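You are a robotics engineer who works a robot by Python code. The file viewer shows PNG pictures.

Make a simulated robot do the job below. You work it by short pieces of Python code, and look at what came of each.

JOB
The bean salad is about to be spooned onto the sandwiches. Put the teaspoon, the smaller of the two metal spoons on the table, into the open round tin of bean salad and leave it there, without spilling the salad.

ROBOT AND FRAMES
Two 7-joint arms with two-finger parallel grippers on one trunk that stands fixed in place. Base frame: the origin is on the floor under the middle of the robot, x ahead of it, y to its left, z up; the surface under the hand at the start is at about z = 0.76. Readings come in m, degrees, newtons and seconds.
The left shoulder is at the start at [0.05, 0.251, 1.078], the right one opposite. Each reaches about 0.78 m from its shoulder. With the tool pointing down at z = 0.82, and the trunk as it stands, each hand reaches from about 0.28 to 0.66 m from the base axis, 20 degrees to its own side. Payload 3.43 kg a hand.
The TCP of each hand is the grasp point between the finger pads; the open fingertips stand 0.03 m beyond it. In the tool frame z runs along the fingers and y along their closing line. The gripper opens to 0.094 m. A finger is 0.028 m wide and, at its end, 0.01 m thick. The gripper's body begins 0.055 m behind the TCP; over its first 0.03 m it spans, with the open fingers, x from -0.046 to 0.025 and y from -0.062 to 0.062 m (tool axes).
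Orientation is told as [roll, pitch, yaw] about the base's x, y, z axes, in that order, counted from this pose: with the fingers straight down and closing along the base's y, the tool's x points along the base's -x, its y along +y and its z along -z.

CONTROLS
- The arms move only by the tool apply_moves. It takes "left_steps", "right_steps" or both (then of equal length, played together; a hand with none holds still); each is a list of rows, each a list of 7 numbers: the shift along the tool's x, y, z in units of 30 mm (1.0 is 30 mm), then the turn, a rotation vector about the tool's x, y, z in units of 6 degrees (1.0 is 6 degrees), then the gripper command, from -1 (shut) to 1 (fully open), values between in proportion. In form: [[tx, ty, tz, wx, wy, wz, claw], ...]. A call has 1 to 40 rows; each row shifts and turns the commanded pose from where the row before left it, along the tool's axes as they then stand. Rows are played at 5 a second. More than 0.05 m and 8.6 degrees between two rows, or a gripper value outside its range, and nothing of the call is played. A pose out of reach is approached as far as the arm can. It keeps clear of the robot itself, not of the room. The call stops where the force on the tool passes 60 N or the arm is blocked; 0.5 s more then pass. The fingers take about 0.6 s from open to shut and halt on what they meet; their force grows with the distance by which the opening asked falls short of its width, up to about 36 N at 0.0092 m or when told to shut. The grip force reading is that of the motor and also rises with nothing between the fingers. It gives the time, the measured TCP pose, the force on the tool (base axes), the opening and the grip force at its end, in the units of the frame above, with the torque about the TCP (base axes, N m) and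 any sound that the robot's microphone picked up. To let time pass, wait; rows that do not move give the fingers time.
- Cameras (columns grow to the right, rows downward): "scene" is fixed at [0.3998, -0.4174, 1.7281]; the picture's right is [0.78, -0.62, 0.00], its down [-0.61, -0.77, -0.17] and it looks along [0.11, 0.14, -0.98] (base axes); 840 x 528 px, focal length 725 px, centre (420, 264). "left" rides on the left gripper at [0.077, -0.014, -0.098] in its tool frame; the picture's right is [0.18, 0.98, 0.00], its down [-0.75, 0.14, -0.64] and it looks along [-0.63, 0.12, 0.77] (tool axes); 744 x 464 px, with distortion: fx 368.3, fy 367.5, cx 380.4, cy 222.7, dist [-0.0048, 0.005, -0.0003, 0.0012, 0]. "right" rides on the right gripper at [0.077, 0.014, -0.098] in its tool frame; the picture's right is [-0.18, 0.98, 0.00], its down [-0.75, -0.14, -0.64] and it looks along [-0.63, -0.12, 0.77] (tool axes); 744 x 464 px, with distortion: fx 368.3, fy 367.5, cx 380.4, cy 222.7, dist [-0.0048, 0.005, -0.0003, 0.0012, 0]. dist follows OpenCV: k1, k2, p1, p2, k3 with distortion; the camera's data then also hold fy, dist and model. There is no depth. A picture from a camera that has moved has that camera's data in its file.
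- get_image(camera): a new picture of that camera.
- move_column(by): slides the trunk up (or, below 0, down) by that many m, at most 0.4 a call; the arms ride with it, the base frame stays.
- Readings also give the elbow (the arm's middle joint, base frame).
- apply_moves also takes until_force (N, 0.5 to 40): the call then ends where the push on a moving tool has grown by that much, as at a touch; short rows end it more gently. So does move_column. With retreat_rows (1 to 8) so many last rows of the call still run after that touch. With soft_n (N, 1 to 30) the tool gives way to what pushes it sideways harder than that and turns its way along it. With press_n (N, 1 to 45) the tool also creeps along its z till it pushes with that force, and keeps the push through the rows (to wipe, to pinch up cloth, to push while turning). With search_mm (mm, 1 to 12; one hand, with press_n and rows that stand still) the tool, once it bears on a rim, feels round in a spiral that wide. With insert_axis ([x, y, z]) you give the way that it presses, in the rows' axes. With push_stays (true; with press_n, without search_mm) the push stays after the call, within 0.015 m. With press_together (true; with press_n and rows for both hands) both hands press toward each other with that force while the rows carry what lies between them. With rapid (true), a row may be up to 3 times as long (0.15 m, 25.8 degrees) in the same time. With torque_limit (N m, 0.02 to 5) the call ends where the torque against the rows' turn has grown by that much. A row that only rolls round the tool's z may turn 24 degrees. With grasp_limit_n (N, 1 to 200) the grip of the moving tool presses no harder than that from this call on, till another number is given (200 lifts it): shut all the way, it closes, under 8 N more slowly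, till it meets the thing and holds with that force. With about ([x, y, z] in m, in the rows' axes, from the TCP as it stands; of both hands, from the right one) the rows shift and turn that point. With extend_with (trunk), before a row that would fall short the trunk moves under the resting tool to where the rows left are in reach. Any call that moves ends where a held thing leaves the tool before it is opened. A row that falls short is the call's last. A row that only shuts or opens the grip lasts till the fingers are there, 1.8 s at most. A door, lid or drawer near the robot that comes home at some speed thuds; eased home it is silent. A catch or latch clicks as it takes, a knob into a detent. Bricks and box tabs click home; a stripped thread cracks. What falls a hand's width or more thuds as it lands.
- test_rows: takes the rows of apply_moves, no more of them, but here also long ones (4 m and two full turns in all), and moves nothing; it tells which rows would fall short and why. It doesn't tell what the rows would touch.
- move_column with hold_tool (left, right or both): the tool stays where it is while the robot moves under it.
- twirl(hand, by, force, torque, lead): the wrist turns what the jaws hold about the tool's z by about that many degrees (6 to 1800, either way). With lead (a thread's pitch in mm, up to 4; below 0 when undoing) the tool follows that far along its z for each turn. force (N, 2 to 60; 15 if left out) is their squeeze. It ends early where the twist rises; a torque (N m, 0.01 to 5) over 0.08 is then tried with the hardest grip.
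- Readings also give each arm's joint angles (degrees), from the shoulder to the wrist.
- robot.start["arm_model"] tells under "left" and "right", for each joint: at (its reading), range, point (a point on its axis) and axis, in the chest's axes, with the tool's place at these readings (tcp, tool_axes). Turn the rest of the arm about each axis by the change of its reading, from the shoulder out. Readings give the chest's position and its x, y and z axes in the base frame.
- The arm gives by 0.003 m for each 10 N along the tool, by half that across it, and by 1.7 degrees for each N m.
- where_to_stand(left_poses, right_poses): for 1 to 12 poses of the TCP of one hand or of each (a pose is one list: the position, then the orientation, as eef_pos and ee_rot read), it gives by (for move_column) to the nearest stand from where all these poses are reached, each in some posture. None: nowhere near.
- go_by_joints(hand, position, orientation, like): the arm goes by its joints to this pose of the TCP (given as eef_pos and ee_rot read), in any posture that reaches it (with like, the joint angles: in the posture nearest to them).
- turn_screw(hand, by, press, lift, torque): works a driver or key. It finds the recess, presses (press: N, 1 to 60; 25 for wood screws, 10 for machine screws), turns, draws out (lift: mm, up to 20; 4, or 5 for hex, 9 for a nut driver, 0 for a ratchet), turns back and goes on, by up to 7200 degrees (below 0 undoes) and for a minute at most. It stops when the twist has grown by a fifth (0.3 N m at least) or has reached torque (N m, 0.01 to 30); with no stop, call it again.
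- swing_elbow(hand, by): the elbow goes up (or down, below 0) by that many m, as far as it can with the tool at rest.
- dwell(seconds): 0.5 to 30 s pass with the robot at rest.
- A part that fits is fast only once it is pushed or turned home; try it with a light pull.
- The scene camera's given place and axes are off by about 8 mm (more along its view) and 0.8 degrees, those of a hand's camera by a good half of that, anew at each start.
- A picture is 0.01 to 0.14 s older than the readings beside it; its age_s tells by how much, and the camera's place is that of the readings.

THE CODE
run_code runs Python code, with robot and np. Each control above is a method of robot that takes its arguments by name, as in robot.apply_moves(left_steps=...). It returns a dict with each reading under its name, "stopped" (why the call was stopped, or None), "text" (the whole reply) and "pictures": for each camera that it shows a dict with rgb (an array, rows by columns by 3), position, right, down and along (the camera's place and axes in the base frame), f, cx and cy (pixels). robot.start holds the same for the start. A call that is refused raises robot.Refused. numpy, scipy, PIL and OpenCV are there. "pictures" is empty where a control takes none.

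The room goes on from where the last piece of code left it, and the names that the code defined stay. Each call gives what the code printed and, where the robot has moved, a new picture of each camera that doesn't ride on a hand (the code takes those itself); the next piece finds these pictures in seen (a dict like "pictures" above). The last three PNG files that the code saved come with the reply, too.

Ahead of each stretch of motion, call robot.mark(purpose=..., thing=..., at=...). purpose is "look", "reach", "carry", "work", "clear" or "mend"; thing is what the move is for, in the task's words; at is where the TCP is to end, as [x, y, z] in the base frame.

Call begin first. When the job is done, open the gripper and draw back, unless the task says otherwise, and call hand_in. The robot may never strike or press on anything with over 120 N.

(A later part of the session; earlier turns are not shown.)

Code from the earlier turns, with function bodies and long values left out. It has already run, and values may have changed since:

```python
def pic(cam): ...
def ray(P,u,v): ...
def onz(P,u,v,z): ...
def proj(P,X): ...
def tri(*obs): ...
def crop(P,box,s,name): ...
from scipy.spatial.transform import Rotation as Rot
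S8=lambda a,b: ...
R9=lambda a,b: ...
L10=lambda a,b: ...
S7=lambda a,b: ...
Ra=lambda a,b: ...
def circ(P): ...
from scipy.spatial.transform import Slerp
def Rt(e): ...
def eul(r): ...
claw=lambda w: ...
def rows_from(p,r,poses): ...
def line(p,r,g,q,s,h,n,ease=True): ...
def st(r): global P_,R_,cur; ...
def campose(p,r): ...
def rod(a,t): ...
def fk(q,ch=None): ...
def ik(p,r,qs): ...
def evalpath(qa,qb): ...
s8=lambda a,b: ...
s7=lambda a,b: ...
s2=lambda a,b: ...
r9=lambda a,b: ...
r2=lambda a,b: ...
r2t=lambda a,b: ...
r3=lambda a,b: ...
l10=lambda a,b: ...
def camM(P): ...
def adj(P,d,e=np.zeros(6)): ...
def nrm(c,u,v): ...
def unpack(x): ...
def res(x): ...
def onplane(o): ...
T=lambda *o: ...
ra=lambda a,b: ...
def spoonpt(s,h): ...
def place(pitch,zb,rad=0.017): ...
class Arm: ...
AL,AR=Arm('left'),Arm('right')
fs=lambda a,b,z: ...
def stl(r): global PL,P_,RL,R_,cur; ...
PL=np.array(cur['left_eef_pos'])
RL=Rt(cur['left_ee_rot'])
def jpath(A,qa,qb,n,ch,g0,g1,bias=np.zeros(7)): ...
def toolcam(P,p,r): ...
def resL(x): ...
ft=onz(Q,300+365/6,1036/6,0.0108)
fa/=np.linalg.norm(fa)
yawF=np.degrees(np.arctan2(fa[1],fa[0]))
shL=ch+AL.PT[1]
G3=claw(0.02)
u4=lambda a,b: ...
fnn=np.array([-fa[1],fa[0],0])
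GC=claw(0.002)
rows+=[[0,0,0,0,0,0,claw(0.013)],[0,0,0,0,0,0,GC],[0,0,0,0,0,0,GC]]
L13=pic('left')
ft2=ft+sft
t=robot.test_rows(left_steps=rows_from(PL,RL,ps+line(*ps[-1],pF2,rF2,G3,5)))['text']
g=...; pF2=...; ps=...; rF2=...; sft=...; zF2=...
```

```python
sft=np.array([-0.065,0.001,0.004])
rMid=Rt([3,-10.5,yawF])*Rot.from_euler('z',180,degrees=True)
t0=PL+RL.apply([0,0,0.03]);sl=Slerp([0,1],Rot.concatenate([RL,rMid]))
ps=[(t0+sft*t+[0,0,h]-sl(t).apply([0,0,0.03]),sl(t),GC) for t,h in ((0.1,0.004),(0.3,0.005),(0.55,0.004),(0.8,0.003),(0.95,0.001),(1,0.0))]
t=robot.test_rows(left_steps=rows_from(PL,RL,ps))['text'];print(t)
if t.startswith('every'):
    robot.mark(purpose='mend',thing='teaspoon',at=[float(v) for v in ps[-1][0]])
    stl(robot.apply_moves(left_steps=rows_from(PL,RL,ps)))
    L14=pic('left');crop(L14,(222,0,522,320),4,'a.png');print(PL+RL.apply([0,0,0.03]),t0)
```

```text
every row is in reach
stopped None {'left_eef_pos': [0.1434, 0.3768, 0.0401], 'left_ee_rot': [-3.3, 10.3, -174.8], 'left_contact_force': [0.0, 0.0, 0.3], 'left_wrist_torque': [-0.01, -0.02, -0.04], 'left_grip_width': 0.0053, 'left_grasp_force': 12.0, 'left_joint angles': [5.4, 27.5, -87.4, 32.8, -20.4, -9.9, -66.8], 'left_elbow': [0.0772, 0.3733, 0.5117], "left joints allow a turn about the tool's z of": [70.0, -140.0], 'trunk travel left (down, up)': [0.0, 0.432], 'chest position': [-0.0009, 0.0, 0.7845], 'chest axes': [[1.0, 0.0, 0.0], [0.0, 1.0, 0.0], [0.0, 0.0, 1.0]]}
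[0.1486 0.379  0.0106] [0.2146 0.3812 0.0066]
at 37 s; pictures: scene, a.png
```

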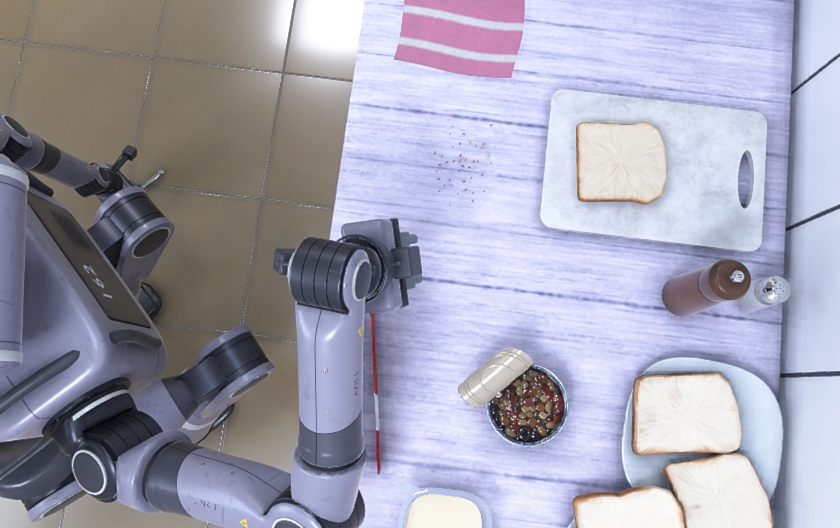

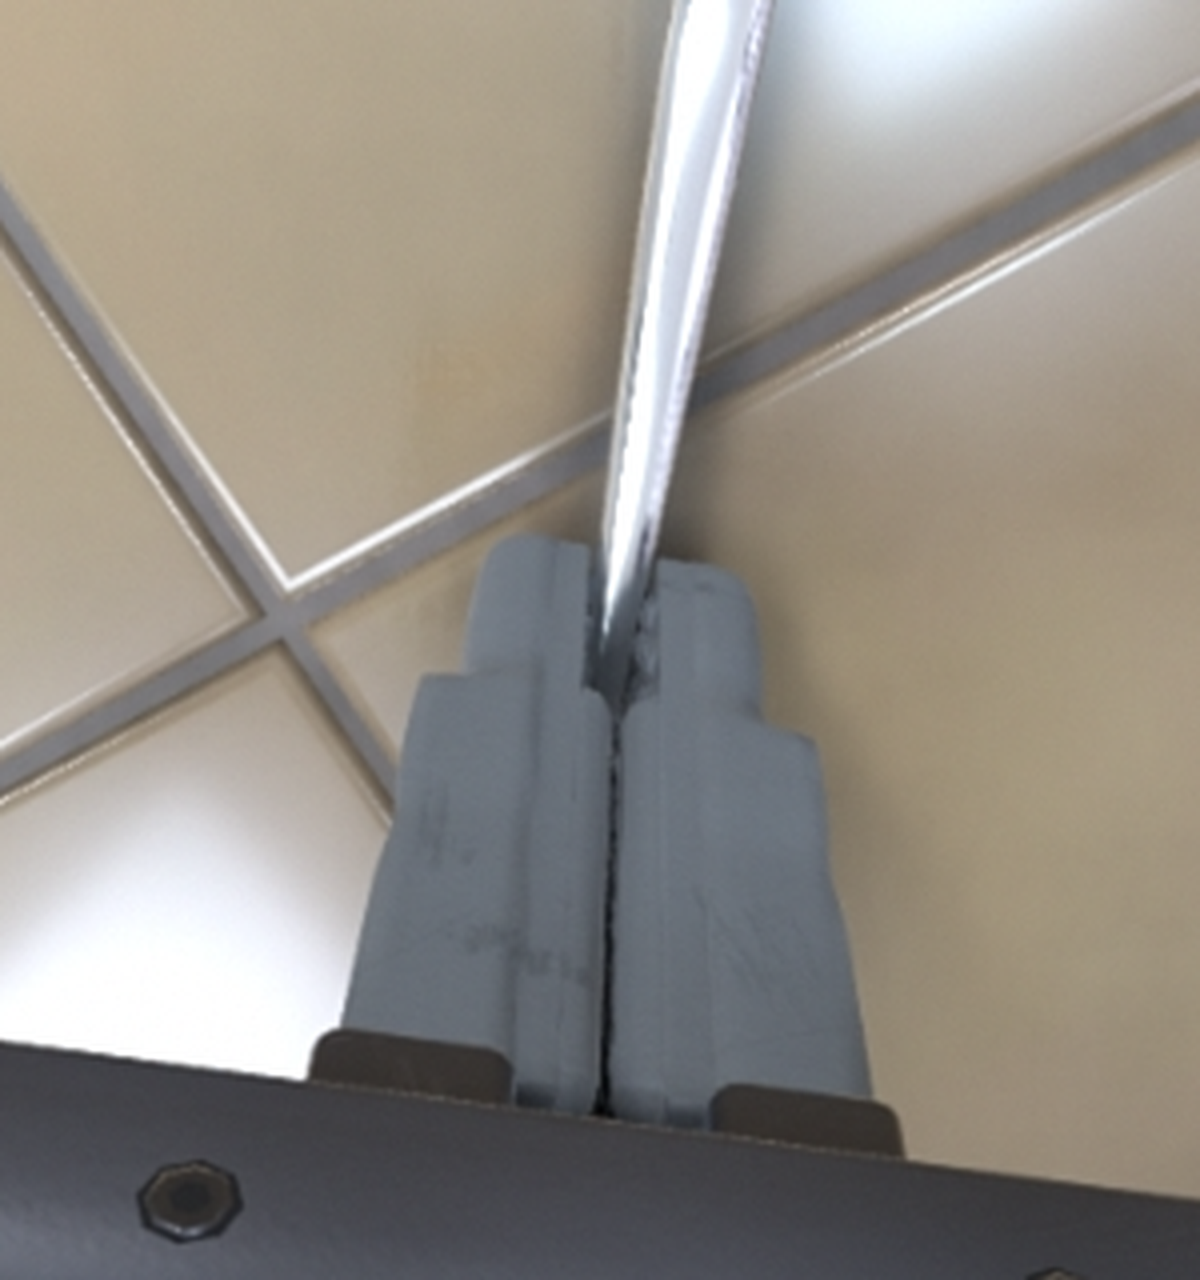

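```python
t1=PL+RL.apply([0,0,0.03]);G4=claw(0.016)
rF2=Rt([1,-5,yawF])*Rot.from_euler('z',180,degrees=True);zF2=rF2.apply([0,0,1])
g=t1-0.0015*fa-0.0004*fnn;g[2]=0.0025;pF2=g-0.03*zF2
pd=PL+[0,0,-0.004]
ps=[(PL+[0,0,-0.0025],RL,GC),(pd,RL,GC),(pd,RL,G4)]+line(pd,RL,G4,pF2,rF2,G4,4)
rows=rows_from(PL,RL,ps);t=robot.test_rows(left_steps=rows)['text'];print(t)
if t.startswith('every'):
    stl(robot.apply_moves(left_steps=rows))
    L15=pic('left');crop(L15,(222,0,522,320),4,'a.png');print(PL+RL.apply([0,0,0.03]),g)
```

```text
every row is in reach
stopped None {'left_eef_pos': [0.1442, 0.3796, 0.0315], 'left_ee_rot': [-0.7, 5.2, -174.5], 'left_contact_force': [-0.4, -0.5, -0.3], 'left_wrist_torque': [-0.02, -0.01, 0.01], 'left_grip_width': 0.0164, 'left_grasp_force': 0.1, 'left_joint angles': [10.9, 23.1, -105.5, 22.7, -7.2, -0.1, -63.2], 'left_elbow': [0.0994, 0.3507, 0.5069], "left joints allow a turn about the tool's z of": [70.0, -180.0], 'trunk travel left (down, up)': [0.0, 0.432], 'chest position': [-0.0009, 0.0, 0.7845], 'chest axes': [[1.0, 0.0, 0.0], [0.0, 1.0, 0.0], [0.0, 0.0, 1.0]]}
[0.1469 0.3802 0.0016] [0.1471 0.3785 0.0025]
at 39 s; pictures: scene, a.png
```

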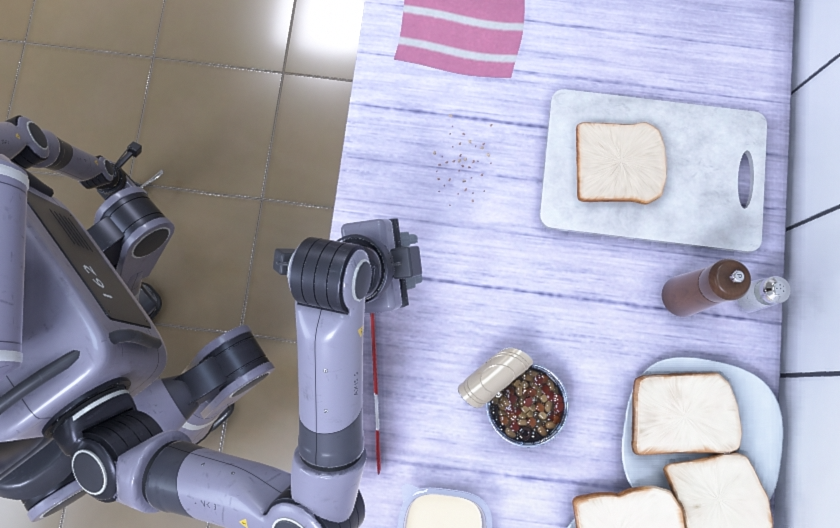

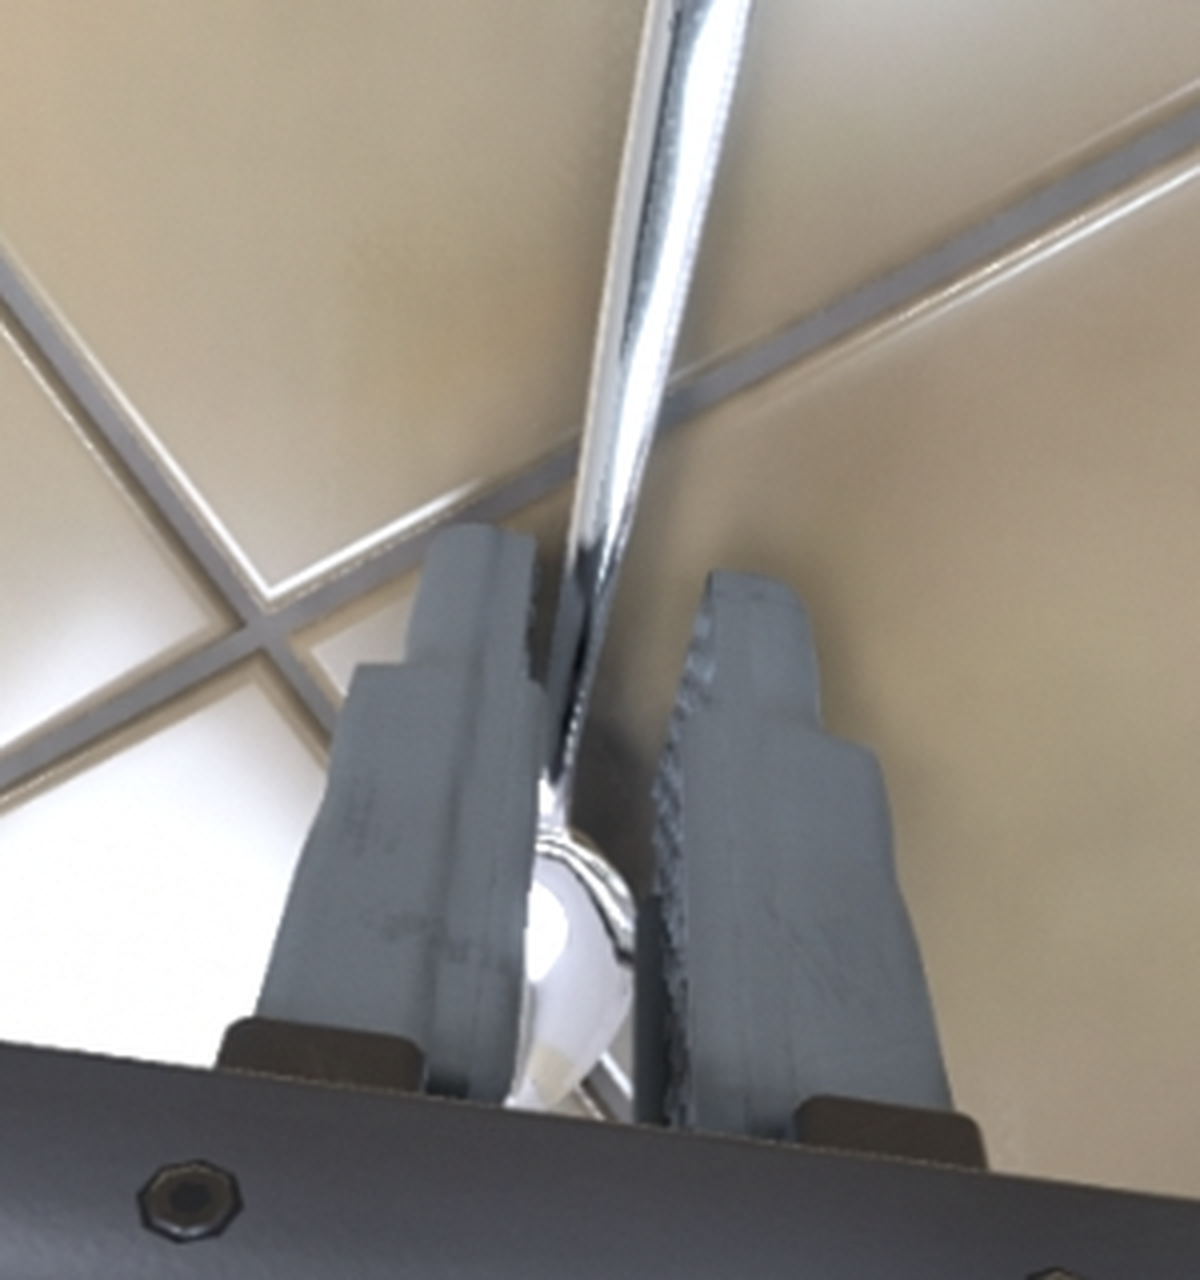

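```python
stl(robot.apply_moves(left_steps=[[0,-0.05,0,0,0,0,G4],[0,0,0,0,0,0,GC],[0,0,0,0,0,0,GC]]))
L16=pic('left');crop(L16,(222,0,522,320),3,'a.png');PLg,RLg=PL.copy(),RL;print(PL+RL.apply([0,0,0.03]))
if 0.004<cur['left_grip_width']<0.0075:
    rows=rows_from(PL,RL,line(PL,RL,GC,PL+[0.008,0.008,0.03],RL,GC,4))
    print(robot.test_rows(left_steps=rows)['text'])
    robot.mark(purpose='mend',thing='teaspoon',at=[0.53,-0.18,0.79])
    stl(robot.apply_moves(left_steps=rows))
    L17=pic('left');crop(L17,(222,0,522,320),3,'b.png')
```

```text
stopped None {'left_eef_pos': [0.1437, 0.3808, 0.0322], 'left_ee_rot': [-0.7, 5.2, -174.5], 'left_contact_force': [0.0, 0.2, 0.3], 'left_mean force': [0.09, 0.7, 0.33], 'left_wrist_torque': [0.0, -0.04, 0.01], 'left_grip_width': 0.0055, 'left_grasp_force': 35.3, 'left_joint angles': [10.5, 22.8, -104.5, 21.6, -7.6, 0.6, -63.5], 'left_elbow': [0.0966, 0.3482, 0.5045], "left joints allow a turn about the tool's z of": [80.0, -180.0], 'trunk travel left (down, up)': [0.0, 0.432], 'chest position': [-0.0009, 0.0, 0.7845], 'chest axes': [[1.0, 0.0, 0.0], [0.0, 1.0, 0.0], [0.0, 0.0, 1.0]]}
[0.1464 0.3814 0.0023]
every row is in reach
stopped None {'left_eef_pos': [0.1517, 0.3881, 0.0613], 'left_ee_rot': [-0.7, 5.2, -174.5], 'left_contact_force': [-0.7, 0.1, -0.3], 'left_wrist_torque': [0.02, -0.03, 0.02], 'left_grip_width': 0.0056, 'left_grasp_force': 15.9, 'left_joint angles': [18.1, 34.3, -114.0, 44.8, -3.1, -9.5, -61.8], 'left_elbow': [0.123, 0.4044, 0.5374], "left joints allow a turn about the tool's z of": [80.0, -190.0], 'trunk travel left (down, up)': [0.0, 0.432], 'chest position': [-0.0009, 0.0, 0.7845], 'chest axes': [[1.0, 0.0, 0.0], [0.0, 1.0, 0.0], [0.0, 0.0, 1.0]]}
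at 41 s; pictures: scene, a.png, b.png
```

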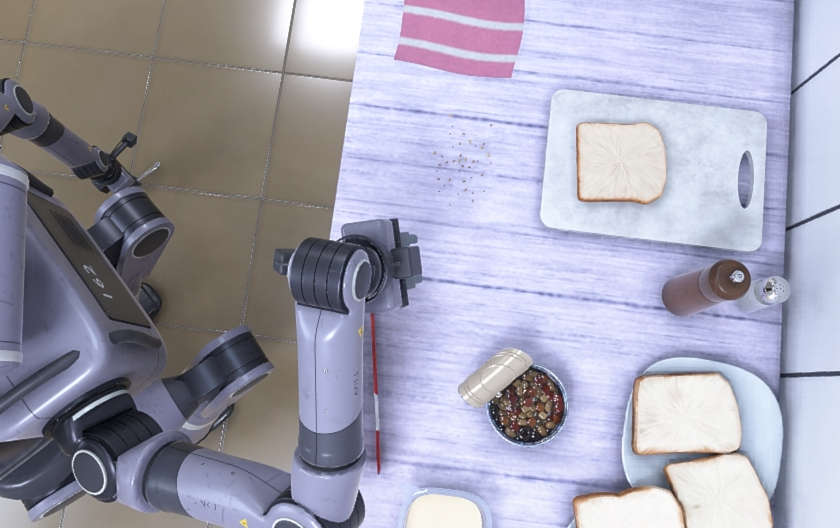

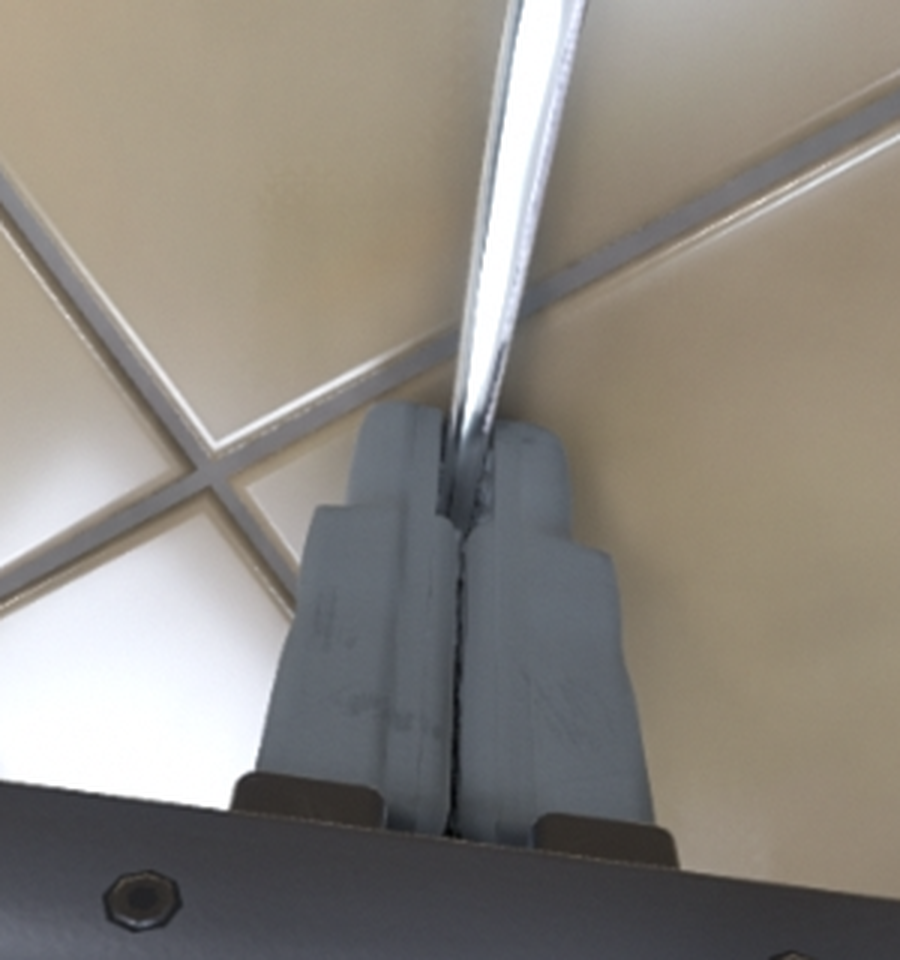

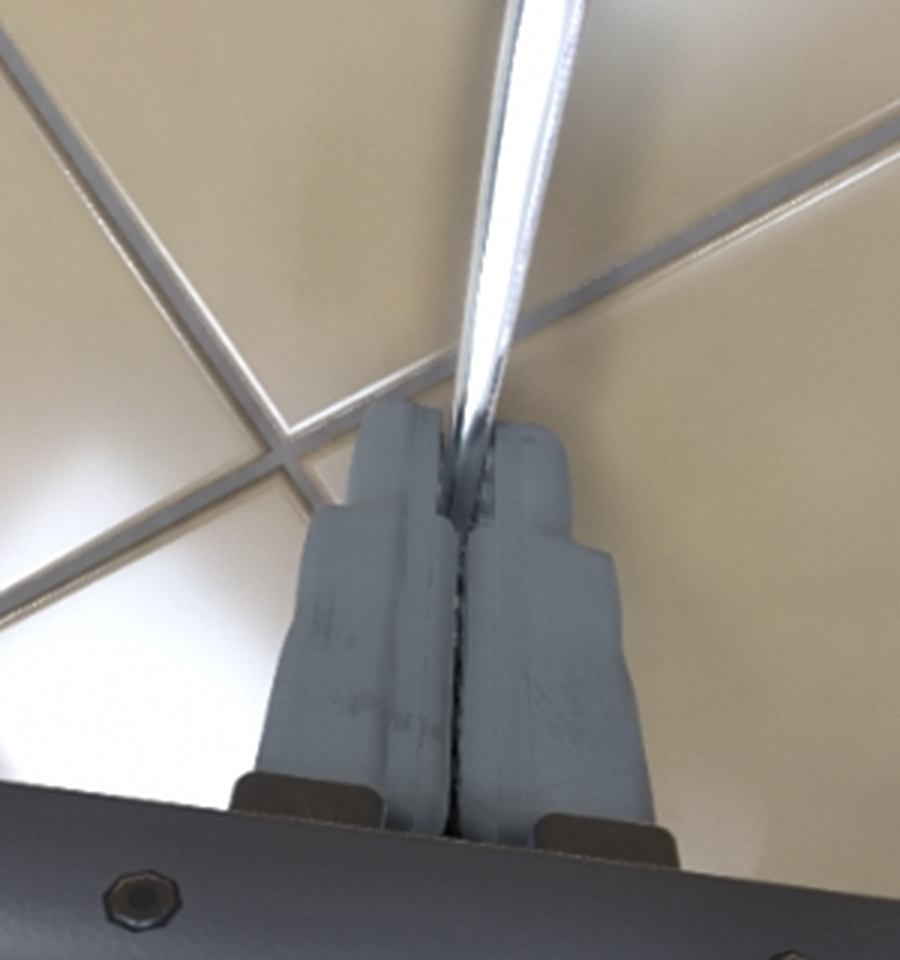

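```python
r=robot.move_column(by=0.2);stl(r);st(r)
L18=pic('left');crop(L18,(222,0,522,320),3,'a.png')
from scipy.interpolate import CubicSpline
def curve(way,ra,rb,g0,g1,n):
    way=np.array(way);s=np.r_[0,np.cumsum(np.linalg.norm(np.diff(way,axis=0),axis=1))];cs=CubicSpline(s/s[-1],way,bc_type='natural');sl=Slerp([0,1],Rot.concatenate([ra,rb]));o=[]
    for i in range(1,n+1):
        t=i/n;t=min(1,0.3*t+0.7*(3*t*t-2*t**3));o.append((cs(t),sl(t),g0+(g1-g0)*t))
    return o
ch=np.array(cur['chest position']);shL=ch+AL.PT[1]
rT=Rt([-13,-9,10])*Rot.from_euler('z',180,degrees=True);zT=rT.apply([0,0,1])
gT=np.array([0.548,-0.153,0.7597+0.0023+0.003]);pT=gT-0.03*zT;print(zT,pT,np.linalg.norm(gT-0.22*zT-shL))
ps=curve([PL,[0.27,0.36,0.52],[0.38,0.18,0.77],[0.47,-0.03,0.85],pT-0.03*zT],RL,rT,GC,GC,32)
print(np.array([p for p,_,_ in ps])[::2])
rows=rows_from(PL,RL,ps);print(np.linalg.norm(np.array(rows)[:,:3],axis=1).max()*0.03)
print(robot.test_rows(left_steps=rows_from(PL,RL,ps+line(*ps[-1],pT+0.003*zT,rT,GC,5)))['text'])
q=np.array(cur['left_joint angles'])
for p,rr,_ in ps[::2]:
    q,e=AL.ik(p,rr,q,ch);print(q.round(),round(e,2))
```

```text
stopped None {'left_eef_pos': [0.1529, 0.3901, 0.2602], 'left_ee_rot': [-0.6, 5.1, -174.5], 'left_contact_force': [0.0, -0.9, 0.2], 'left_wrist_torque': [0.01, -0.01, -0.01], 'left_grip_width': 0.0056, 'left_grasp_force': 15.9, 'left_joint angles': [18.1, 34.2, -113.9, 44.6, -2.7, -9.4, -62.2], 'left_elbow': [0.1238, 0.4021, 0.7396], 'trunk travel left (down, up)': [-0.2, 0.232], 'chest position': [-0.0005, 0.0002, 0.983], 'chest axes': [[1.0, 0.0, 0.0], [0.0, 1.0, 0.0], [0.0, 0.0, 1.0]]}
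stopped None {'right_eef_pos': [0.4711, -0.2884, 1.0952], 'right_ee_rot': [11.9, -19.6, -34.9], 'right_contact_force': [0.3, -0.1, 0.0], 'right_wrist_torque': [-0.02, 0.01, -0.03], 'right_grip_width': 0.0363, 'right_grasp_force': 0.1, 'right_joint angles': [124.6, 47.0, -82.7, 87.5, 96.8, -106.7, 74.4], 'right_elbow': [0.2301, -0.4542, 1.1087], 'chest position': [-0.0005, 0.0002, 0.983]}
[ 0.1892 -0.1951 -0.9624] [ 0.5423 -0.1471  0.7939] 0.5825636146020915
[[ 0.1577  0.3899  0.2706]
 [ 0.172   0.3892  0.3016]
 [ 0.1919  0.3877  0.3447]
 [ 0.216   0.3839  0.3976]
 [ 0.2431  0.3755  0.4582]
 [ 0.2716  0.3587  0.5238]
 [ 0.3     0.3303  0.5917]
 [ 0.3278  0.2895  0.6582]
 [ 0.3549  0.2375  0.7196]
 [ 0.3814  0.1765  0.7726]
 [ 0.4078  0.1102  0.8141]
 [ 0.4347  0.0445  0.8404]
 [ 0.4623 -0.0151  0.8501]
 [ 0.4895 -0.065   0.8457]
 [ 0.5132 -0.1042  0.8354]
 [ 0.5307 -0.132   0.826 ]]
0.04265816423952056
left hand would fall short: row 31, 32, 33, 34, 35, 36, 37 (row 31: the arm would meet the robot's body; short by 0.005 m and 0.0 degrees; no clear posture reaches the last pose from here; it does with the tool turned by [-9.0, -12.0, 1.0] degrees about the base axes; with extend_with the robot looks for a place from which the rows are in reach)
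[  21.   37. -116.   50.   -1.  -11.  -63.] 0.0
[  28.   43. -120.   62.    3.  -16.  -65.] 0.0
[  37.   49. -126.   76.    8.  -20.  -69.] 0.0
[  50.   56. -132.   90.   15.  -24.  -75.] 0.0
[  65.   61. -139.  102.   26.  -28.  -85.] 0.0
[  81.   66. -143.  113.   40.  -34.  -97.] 0.0
[  93.   69. -142.  122.   53.  -43. -105.] 0.0
[ 103.   66. -137.  128.   64.  -52. -105.] 0.0
[ 109.   58. -129.  129.   77.  -58. -100.] 0.0
[ 112.   46. -120.  124.   88.  -61.  -96.] 0.0
[ 113.   33. -113.  115.   96.  -64.  -94.] 0.0
[ 113.   21. -108.  102.  101.  -66.  -94.] 0.0
[ 111.   10. -106.   88.  104.  -67.  -96.] 0.0
[ 107.   -1. -105.   72.  105.  -68. -101.] 0.0
[ 103.  -10. -104.   56.  105.  -70. -107.] 0.0
[  99.  -19. -103.   39.  104.  -71. -114.] 0.0
at 44 s; pictures: scene, a.png
```

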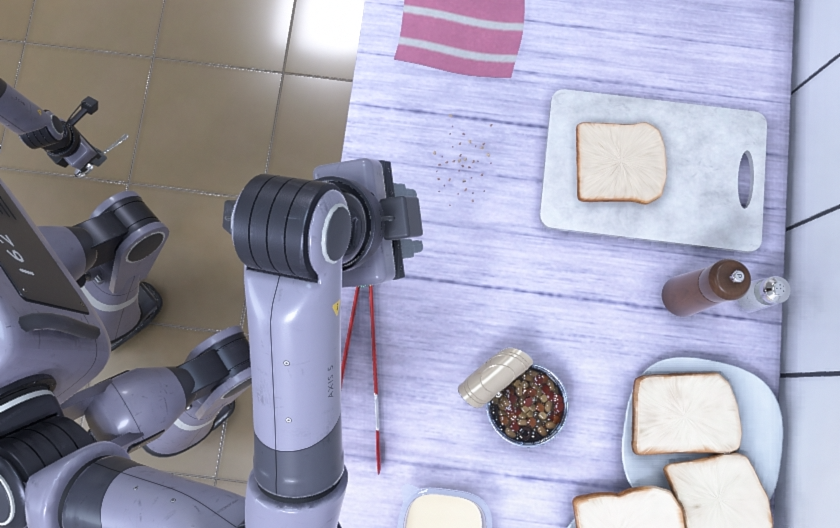

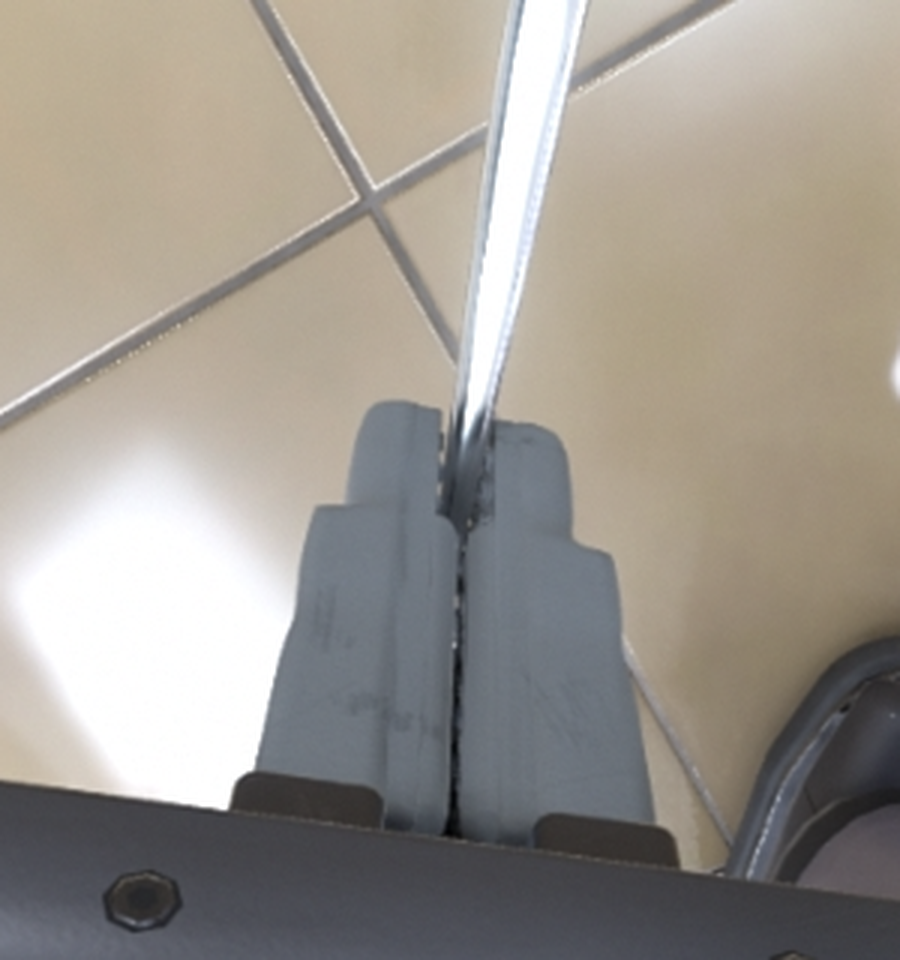

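```python
def tryT(x_,y_,ro,pi_,yw):
    rT=Rt([ro,pi_,yw])*Rot.from_euler('z',180,degrees=True);zT=rT.apply([0,0,1])
    gT=np.array([x_,y_,0.768]);pT=gT-0.03*zT
    ps=curve([PL,[0.27,0.36,0.52],[0.39,0.20,0.77],[0.48,0.02,0.85],pT-0.03*zT],RL,rT,GC,GC,32)
    q,e=AL.ik(pT,rT,np.array([99,-10,-103,39,104,-71,-114.]),ch)
    t=robot.test_rows(left_steps=rows_from(PL,RL,ps+line(*ps[-1],pT+0.003*zT,rT,GC,5)))['text'] if e<1 else ''
    print((x_,y_,ro,pi_,yw),'in',round((x_-y_-0.612)/1.414,3),'tilt',round(np.degrees(np.arccos(-zT[2]))),q.round()[[1,3]],round(e,1),t[:110])
for a in [(0.58,-0.11,-17,-12,12),(0.58,-0.11,-20,-12,12),(0.58,-0.11,-23,-12,12),(0.60,-0.09,-20,-12,20),(0.60,-0.09,-23,-10,25),(0.59,-0.11,-25,-12,12),(0.59,-0.11,-22,-15,5),(0.57,-0.125,-24,-12,5)]:tryT(*a)
```

```text
(0.58, -0.11, -17, -12, 12) in 0.055 tilt 21 [-14.  39.] 0.0 every row is in reach
(0.58, -0.11, -20, -12, 12) in 0.055 tilt 23 [-11.  44.] 0.0 every row is in reach
(0.58, -0.11, -23, -12, 12) in 0.055 tilt 26 [-8. 48.] 0.0 every row is in reach
(0.6, -0.09, -20, -12, 20) in 0.055 tilt 23 [-11.  41.] 0.0 every row is in reach
(0.6, -0.09, -23, -10, 25) in 0.055 tilt 25 [-9. 45.] 0.0 every row is in reach
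(0.59, -0.11, -25, -12, 12) in 0.062 tilt 28 [-8. 45.] 0.0 every row is in reach
(0.59, -0.11, -22, -15, 5) in 0.062 tilt 26 [-10.  44.] 0.0 every row is in reach
(0.57, -0.125, -24, -12, 5) in 0.059 tilt 27 [-9. 46.] 0.0 every row is in reach
at 44 s; pictures: scene
```

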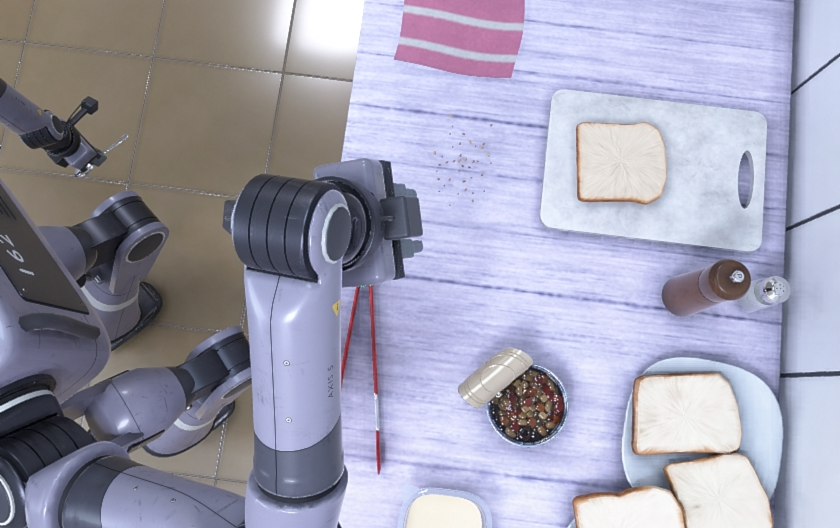

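```python
rT=Rt([-17.5,-12,13])*Rot.from_euler('z',180,degrees=True);zT=rT.apply([0,0,1])
gT=np.array([0.585,-0.108,0.768]);pT=gT-0.03*zT
ps=curve([PL,[0.27,0.36,0.52],[0.39,0.20,0.77],[0.48,0.02,0.85],pT-0.03*zT],RL,rT,GC,GC,35)
t=robot.test_rows(left_steps=rows_from(PL,RL,ps+line(*ps[-1],pT+0.003*zT,rT,GC,5)))['text'];print(t)
if t.startswith('every'):
    robot.mark(purpose='mend',thing='teaspoon',at=[float(v) for v in pT])
    stl(robot.apply_moves(left_steps=rows_from(PL,RL,ps)))
    L19=pic('left');crop(L19,(0,0,744,464),2,'a.png');S9=pic('scene');crop(S9,(320,85,460,205),7,'b.png')
```

```text
every row is in reach
stopped None {'left_eef_pos': [0.5707, -0.0973, 0.8241], 'left_ee_rot': [17.1, 12.1, -167.3], 'left_contact_force': [-0.1, 0.5, -0.4], 'left_wrist_torque': [-0.02, 0.01, 0.02], 'left_grip_width': 0.0056, 'left_grasp_force': 15.7, 'left_joint angles': [93.0, -11.5, -92.8, 43.1, 90.3, -69.4, -113.9], 'left_elbow': [0.3354, 0.1717, 0.9988], "left joints allow a turn about the tool's z of": [50.0, -280.0], 'trunk travel left (down, up)': [-0.2, 0.232], 'chest position': [0.0006, -0.0005, 0.9845], 'chest axes': [[1.0, 0.0, 0.0001], [0.0, 1.0, 0.0], [-0.0001, 0.0, 1.0]]}
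at 52 s; pictures: scene, a.png, b.png
```

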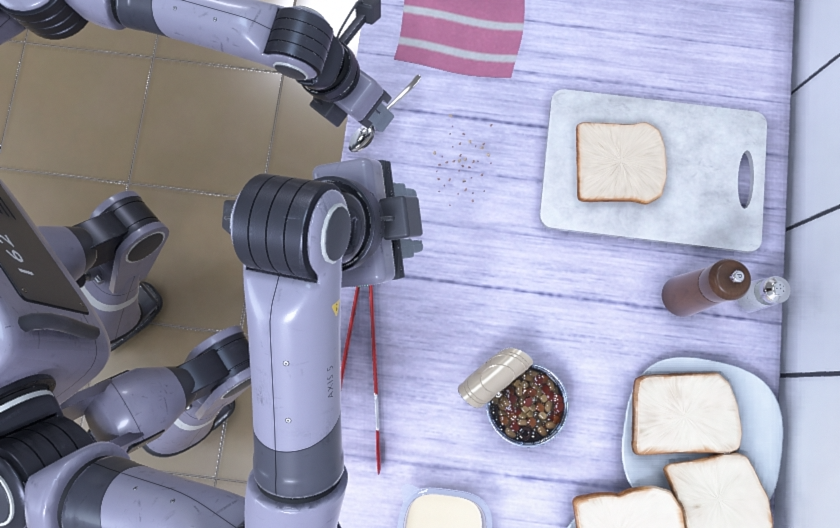

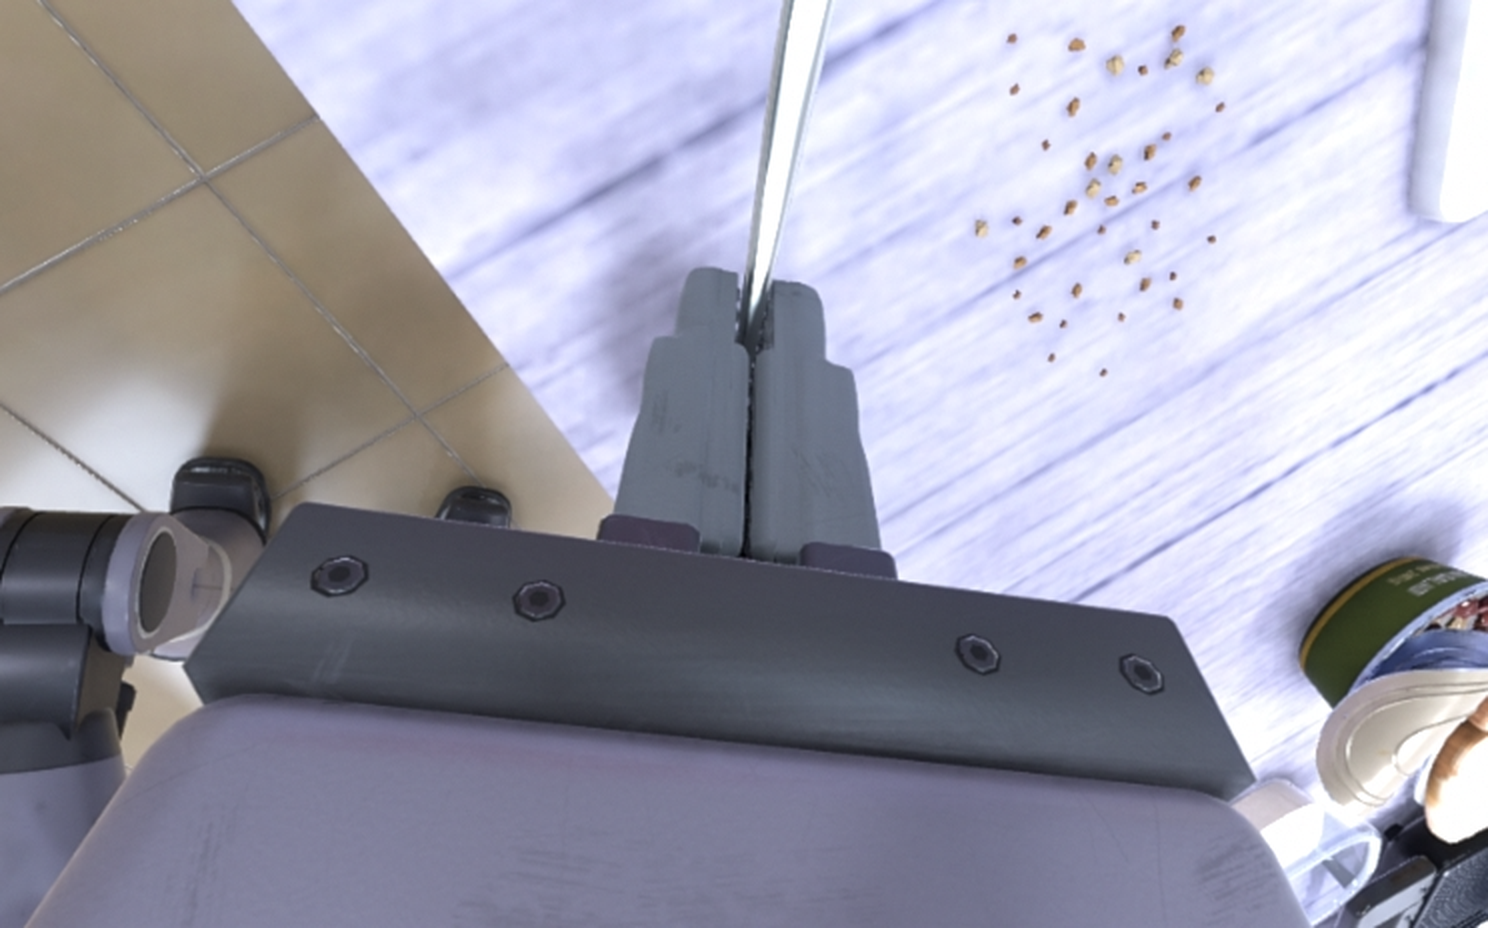

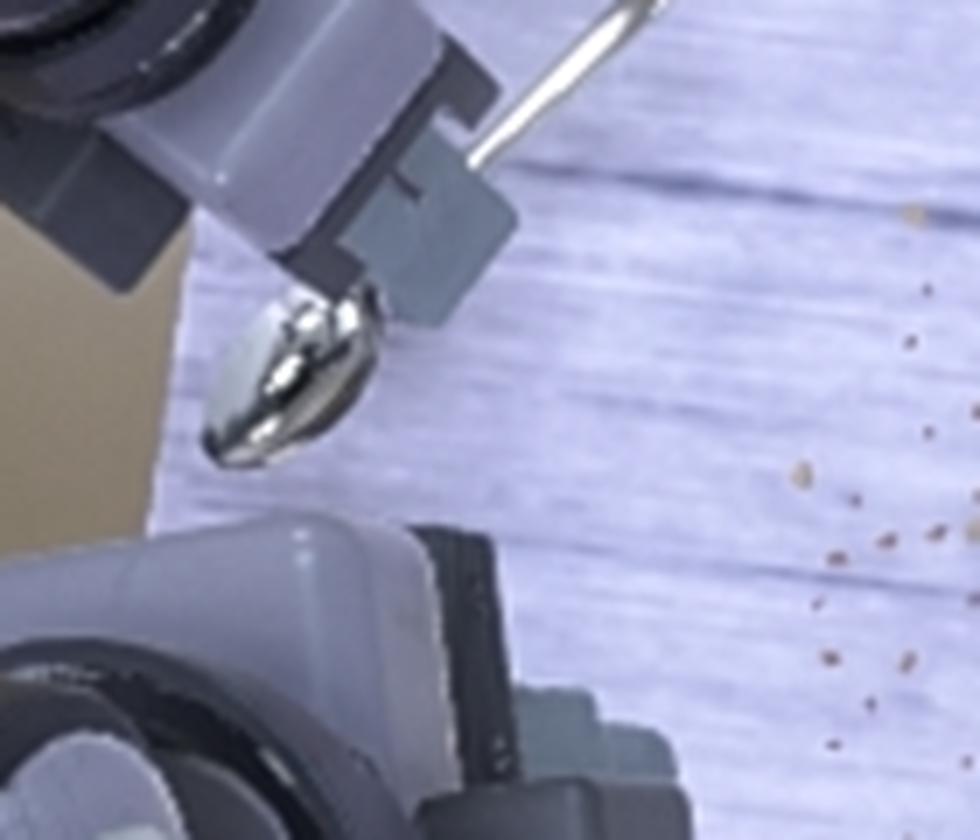

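```python
for gT in ([0.593,-0.114,0.7675],[0.590,-0.111,0.7675],[0.585,-0.108,0.7675]):
    pT=np.array(gT)-0.03*zT
    rows=rows_from(PL,RL,line(PL,RL,GC,pT+[0,0,0.005],rT,GC,6,False)+line(pT+[0,0,0.005],rT,GC,pT,rT,GC,4,False))
    t=robot.test_rows(left_steps=rows)['text'];print(gT,t)
    if t.startswith('every'):
        stl(robot.apply_moves(left_steps=rows,until_force=2));break
print(PL+RL.apply([0,0,0.03]))
L20=pic('left');crop(L20,(222,0,522,320),3,'a.png');crop(pic('scene'),(320,70,460,190),7,'b.png')
```

```text
[0.593, -0.114, 0.7675] every row is in reach
stopped stopped in row 10 (left hand): the force on the tool changed by as much as was asked; the commanded pose now lies on the row's line, as far along as the tool got {'left_eef_pos': [0.5841, -0.1063, 0.795], 'left_ee_rot': [17.7, 12.0, -166.6], 'left_contact_force': [0.7, 0.1, 1.4], 'left_wrist_torque': [0.0, 0.03, 0.02], 'left_grip_width': 0.0056, 'left_grasp_force': 15.6, 'left_joint angles': [89.2, -17.2, -92.4, 31.2, 89.6, -67.0, -119.6], 'left_elbow': [0.3287, 0.1444, 0.9797], "left joints allow a turn about the tool's z of": [50.0, -290.0], 'trunk travel left (down, up)': [-0.2, 0.231], 'chest position': [0.0006, -0.0005, 0.9845], 'chest axes': [[1.0, 0.0, 0.0], [0.0, 1.0, 0.0], [0.0, 0.0, 1.0]]}
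[ 0.592  -0.1138  0.767 ]
at 54 s; pictures: scene, a.png, b.png
```

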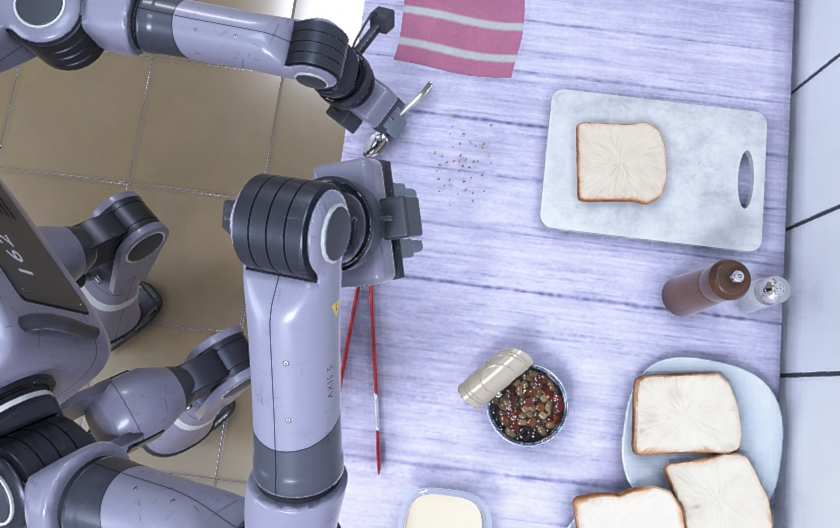

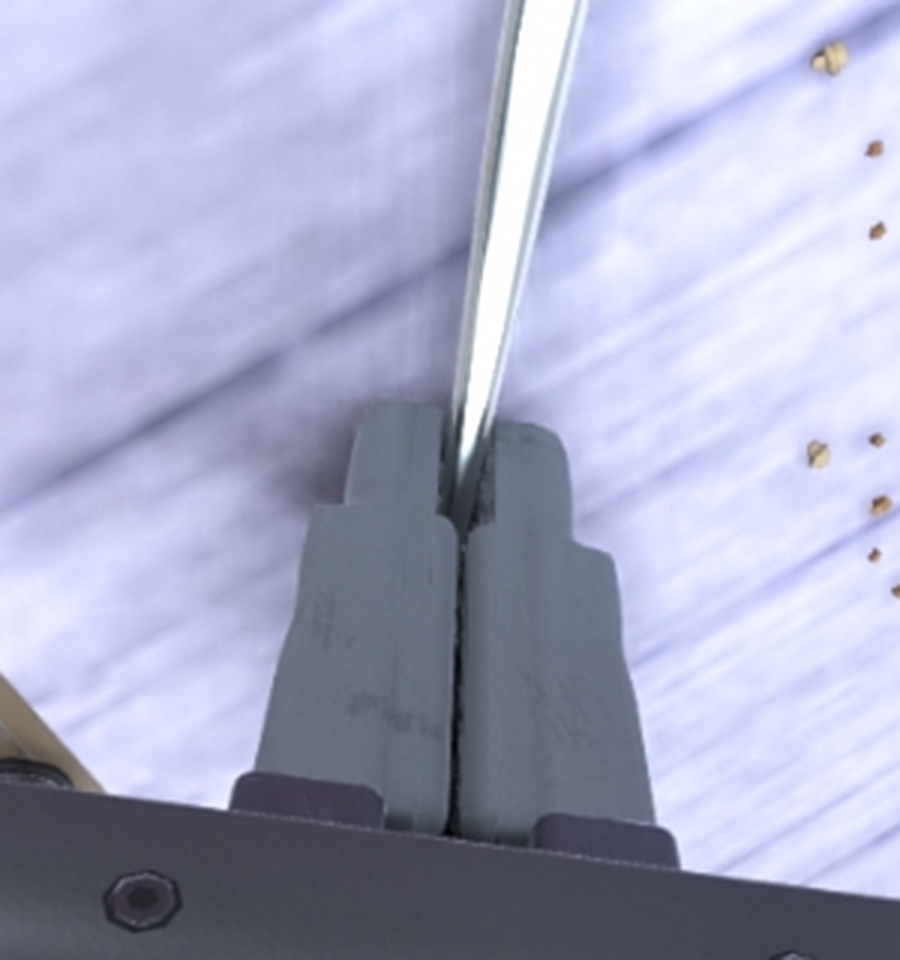

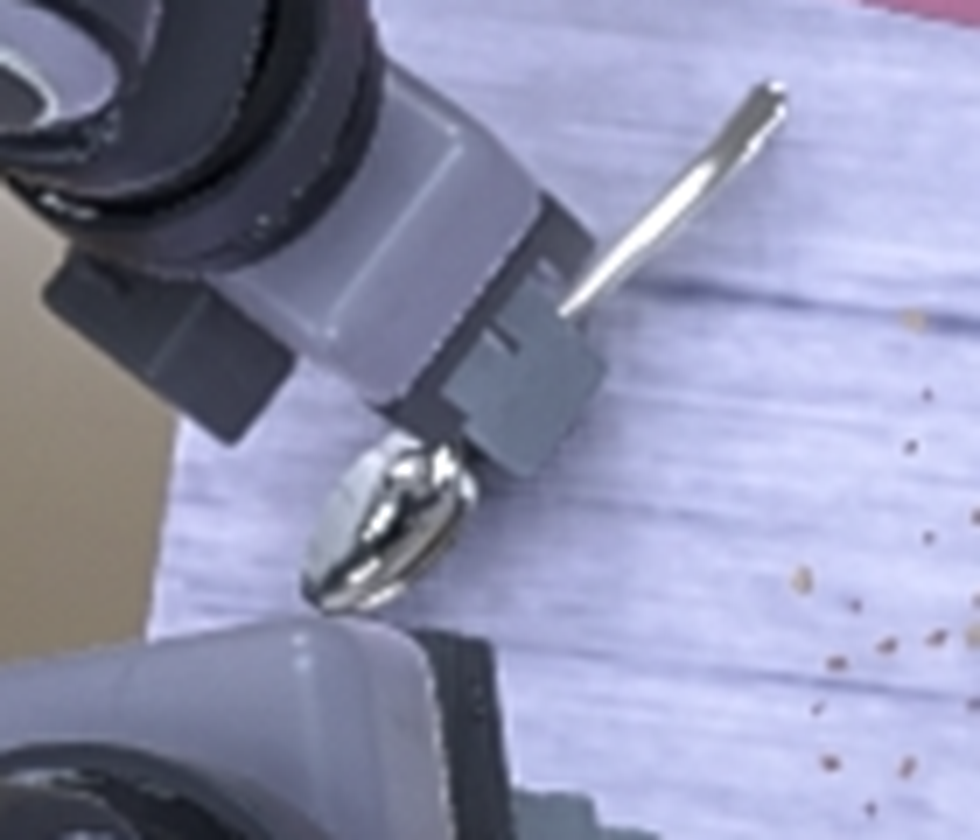

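```python
G5=claw(0.018);pLend=np.array([0.40,0.19,0.90]);rLend=Rt([-5,-8,13])*Rot.from_euler('z',180,degrees=True)
p0=PL+[0,0,0.001]
ps=[(p0,RL,G5),(p0,RL,G5),(p0,RL,G5),(p0,RL,G5)]+line(p0,RL,G5,p0-0.035*zT,RL,G5,3,False)+line(p0-0.035*zT,RL,G5,pLend,rLend,1,11)
rows=rows_from(PL,RL,ps);t=robot.test_rows(left_steps=rows)['text'];print(t)
if t.startswith('every'):
    robot.mark(purpose='mend',thing='teaspoon',at=[float(v) for v in pLend])
    stl(robot.apply_moves(left_steps=rows))
    S10=pic('scene');crop(S10,(340,70,460,180),8,'b.png')
```

```text
every row is in reach
stopped None {'left_eef_pos': [0.4022, 0.1896, 0.8998], 'left_ee_rot': [5.0, 7.6, -167.3], 'left_contact_force': [-0.7, -0.9, -0.1], 'left_wrist_torque': [0.03, -0.02, 0.01], 'left_grip_width': 0.0933, 'left_grasp_force': 0.1, 'left_joint angles': [107.2, 48.3, -89.7, 116.5, 99.3, -90.5, -98.9], 'left_elbow': [0.2532, 0.4599, 1.0469], "left joints allow a turn about the tool's z of": [70.0, -270.0], 'trunk travel left (down, up)': [-0.2, 0.231], 'chest position': [0.0006, -0.0006, 0.9848], 'chest axes': [[1.0, 0.0, 0.0], [0.0, 1.0, 0.0001], [0.0, -0.0001, 1.0]]}
at 58 s; pictures: scene, b.png
```

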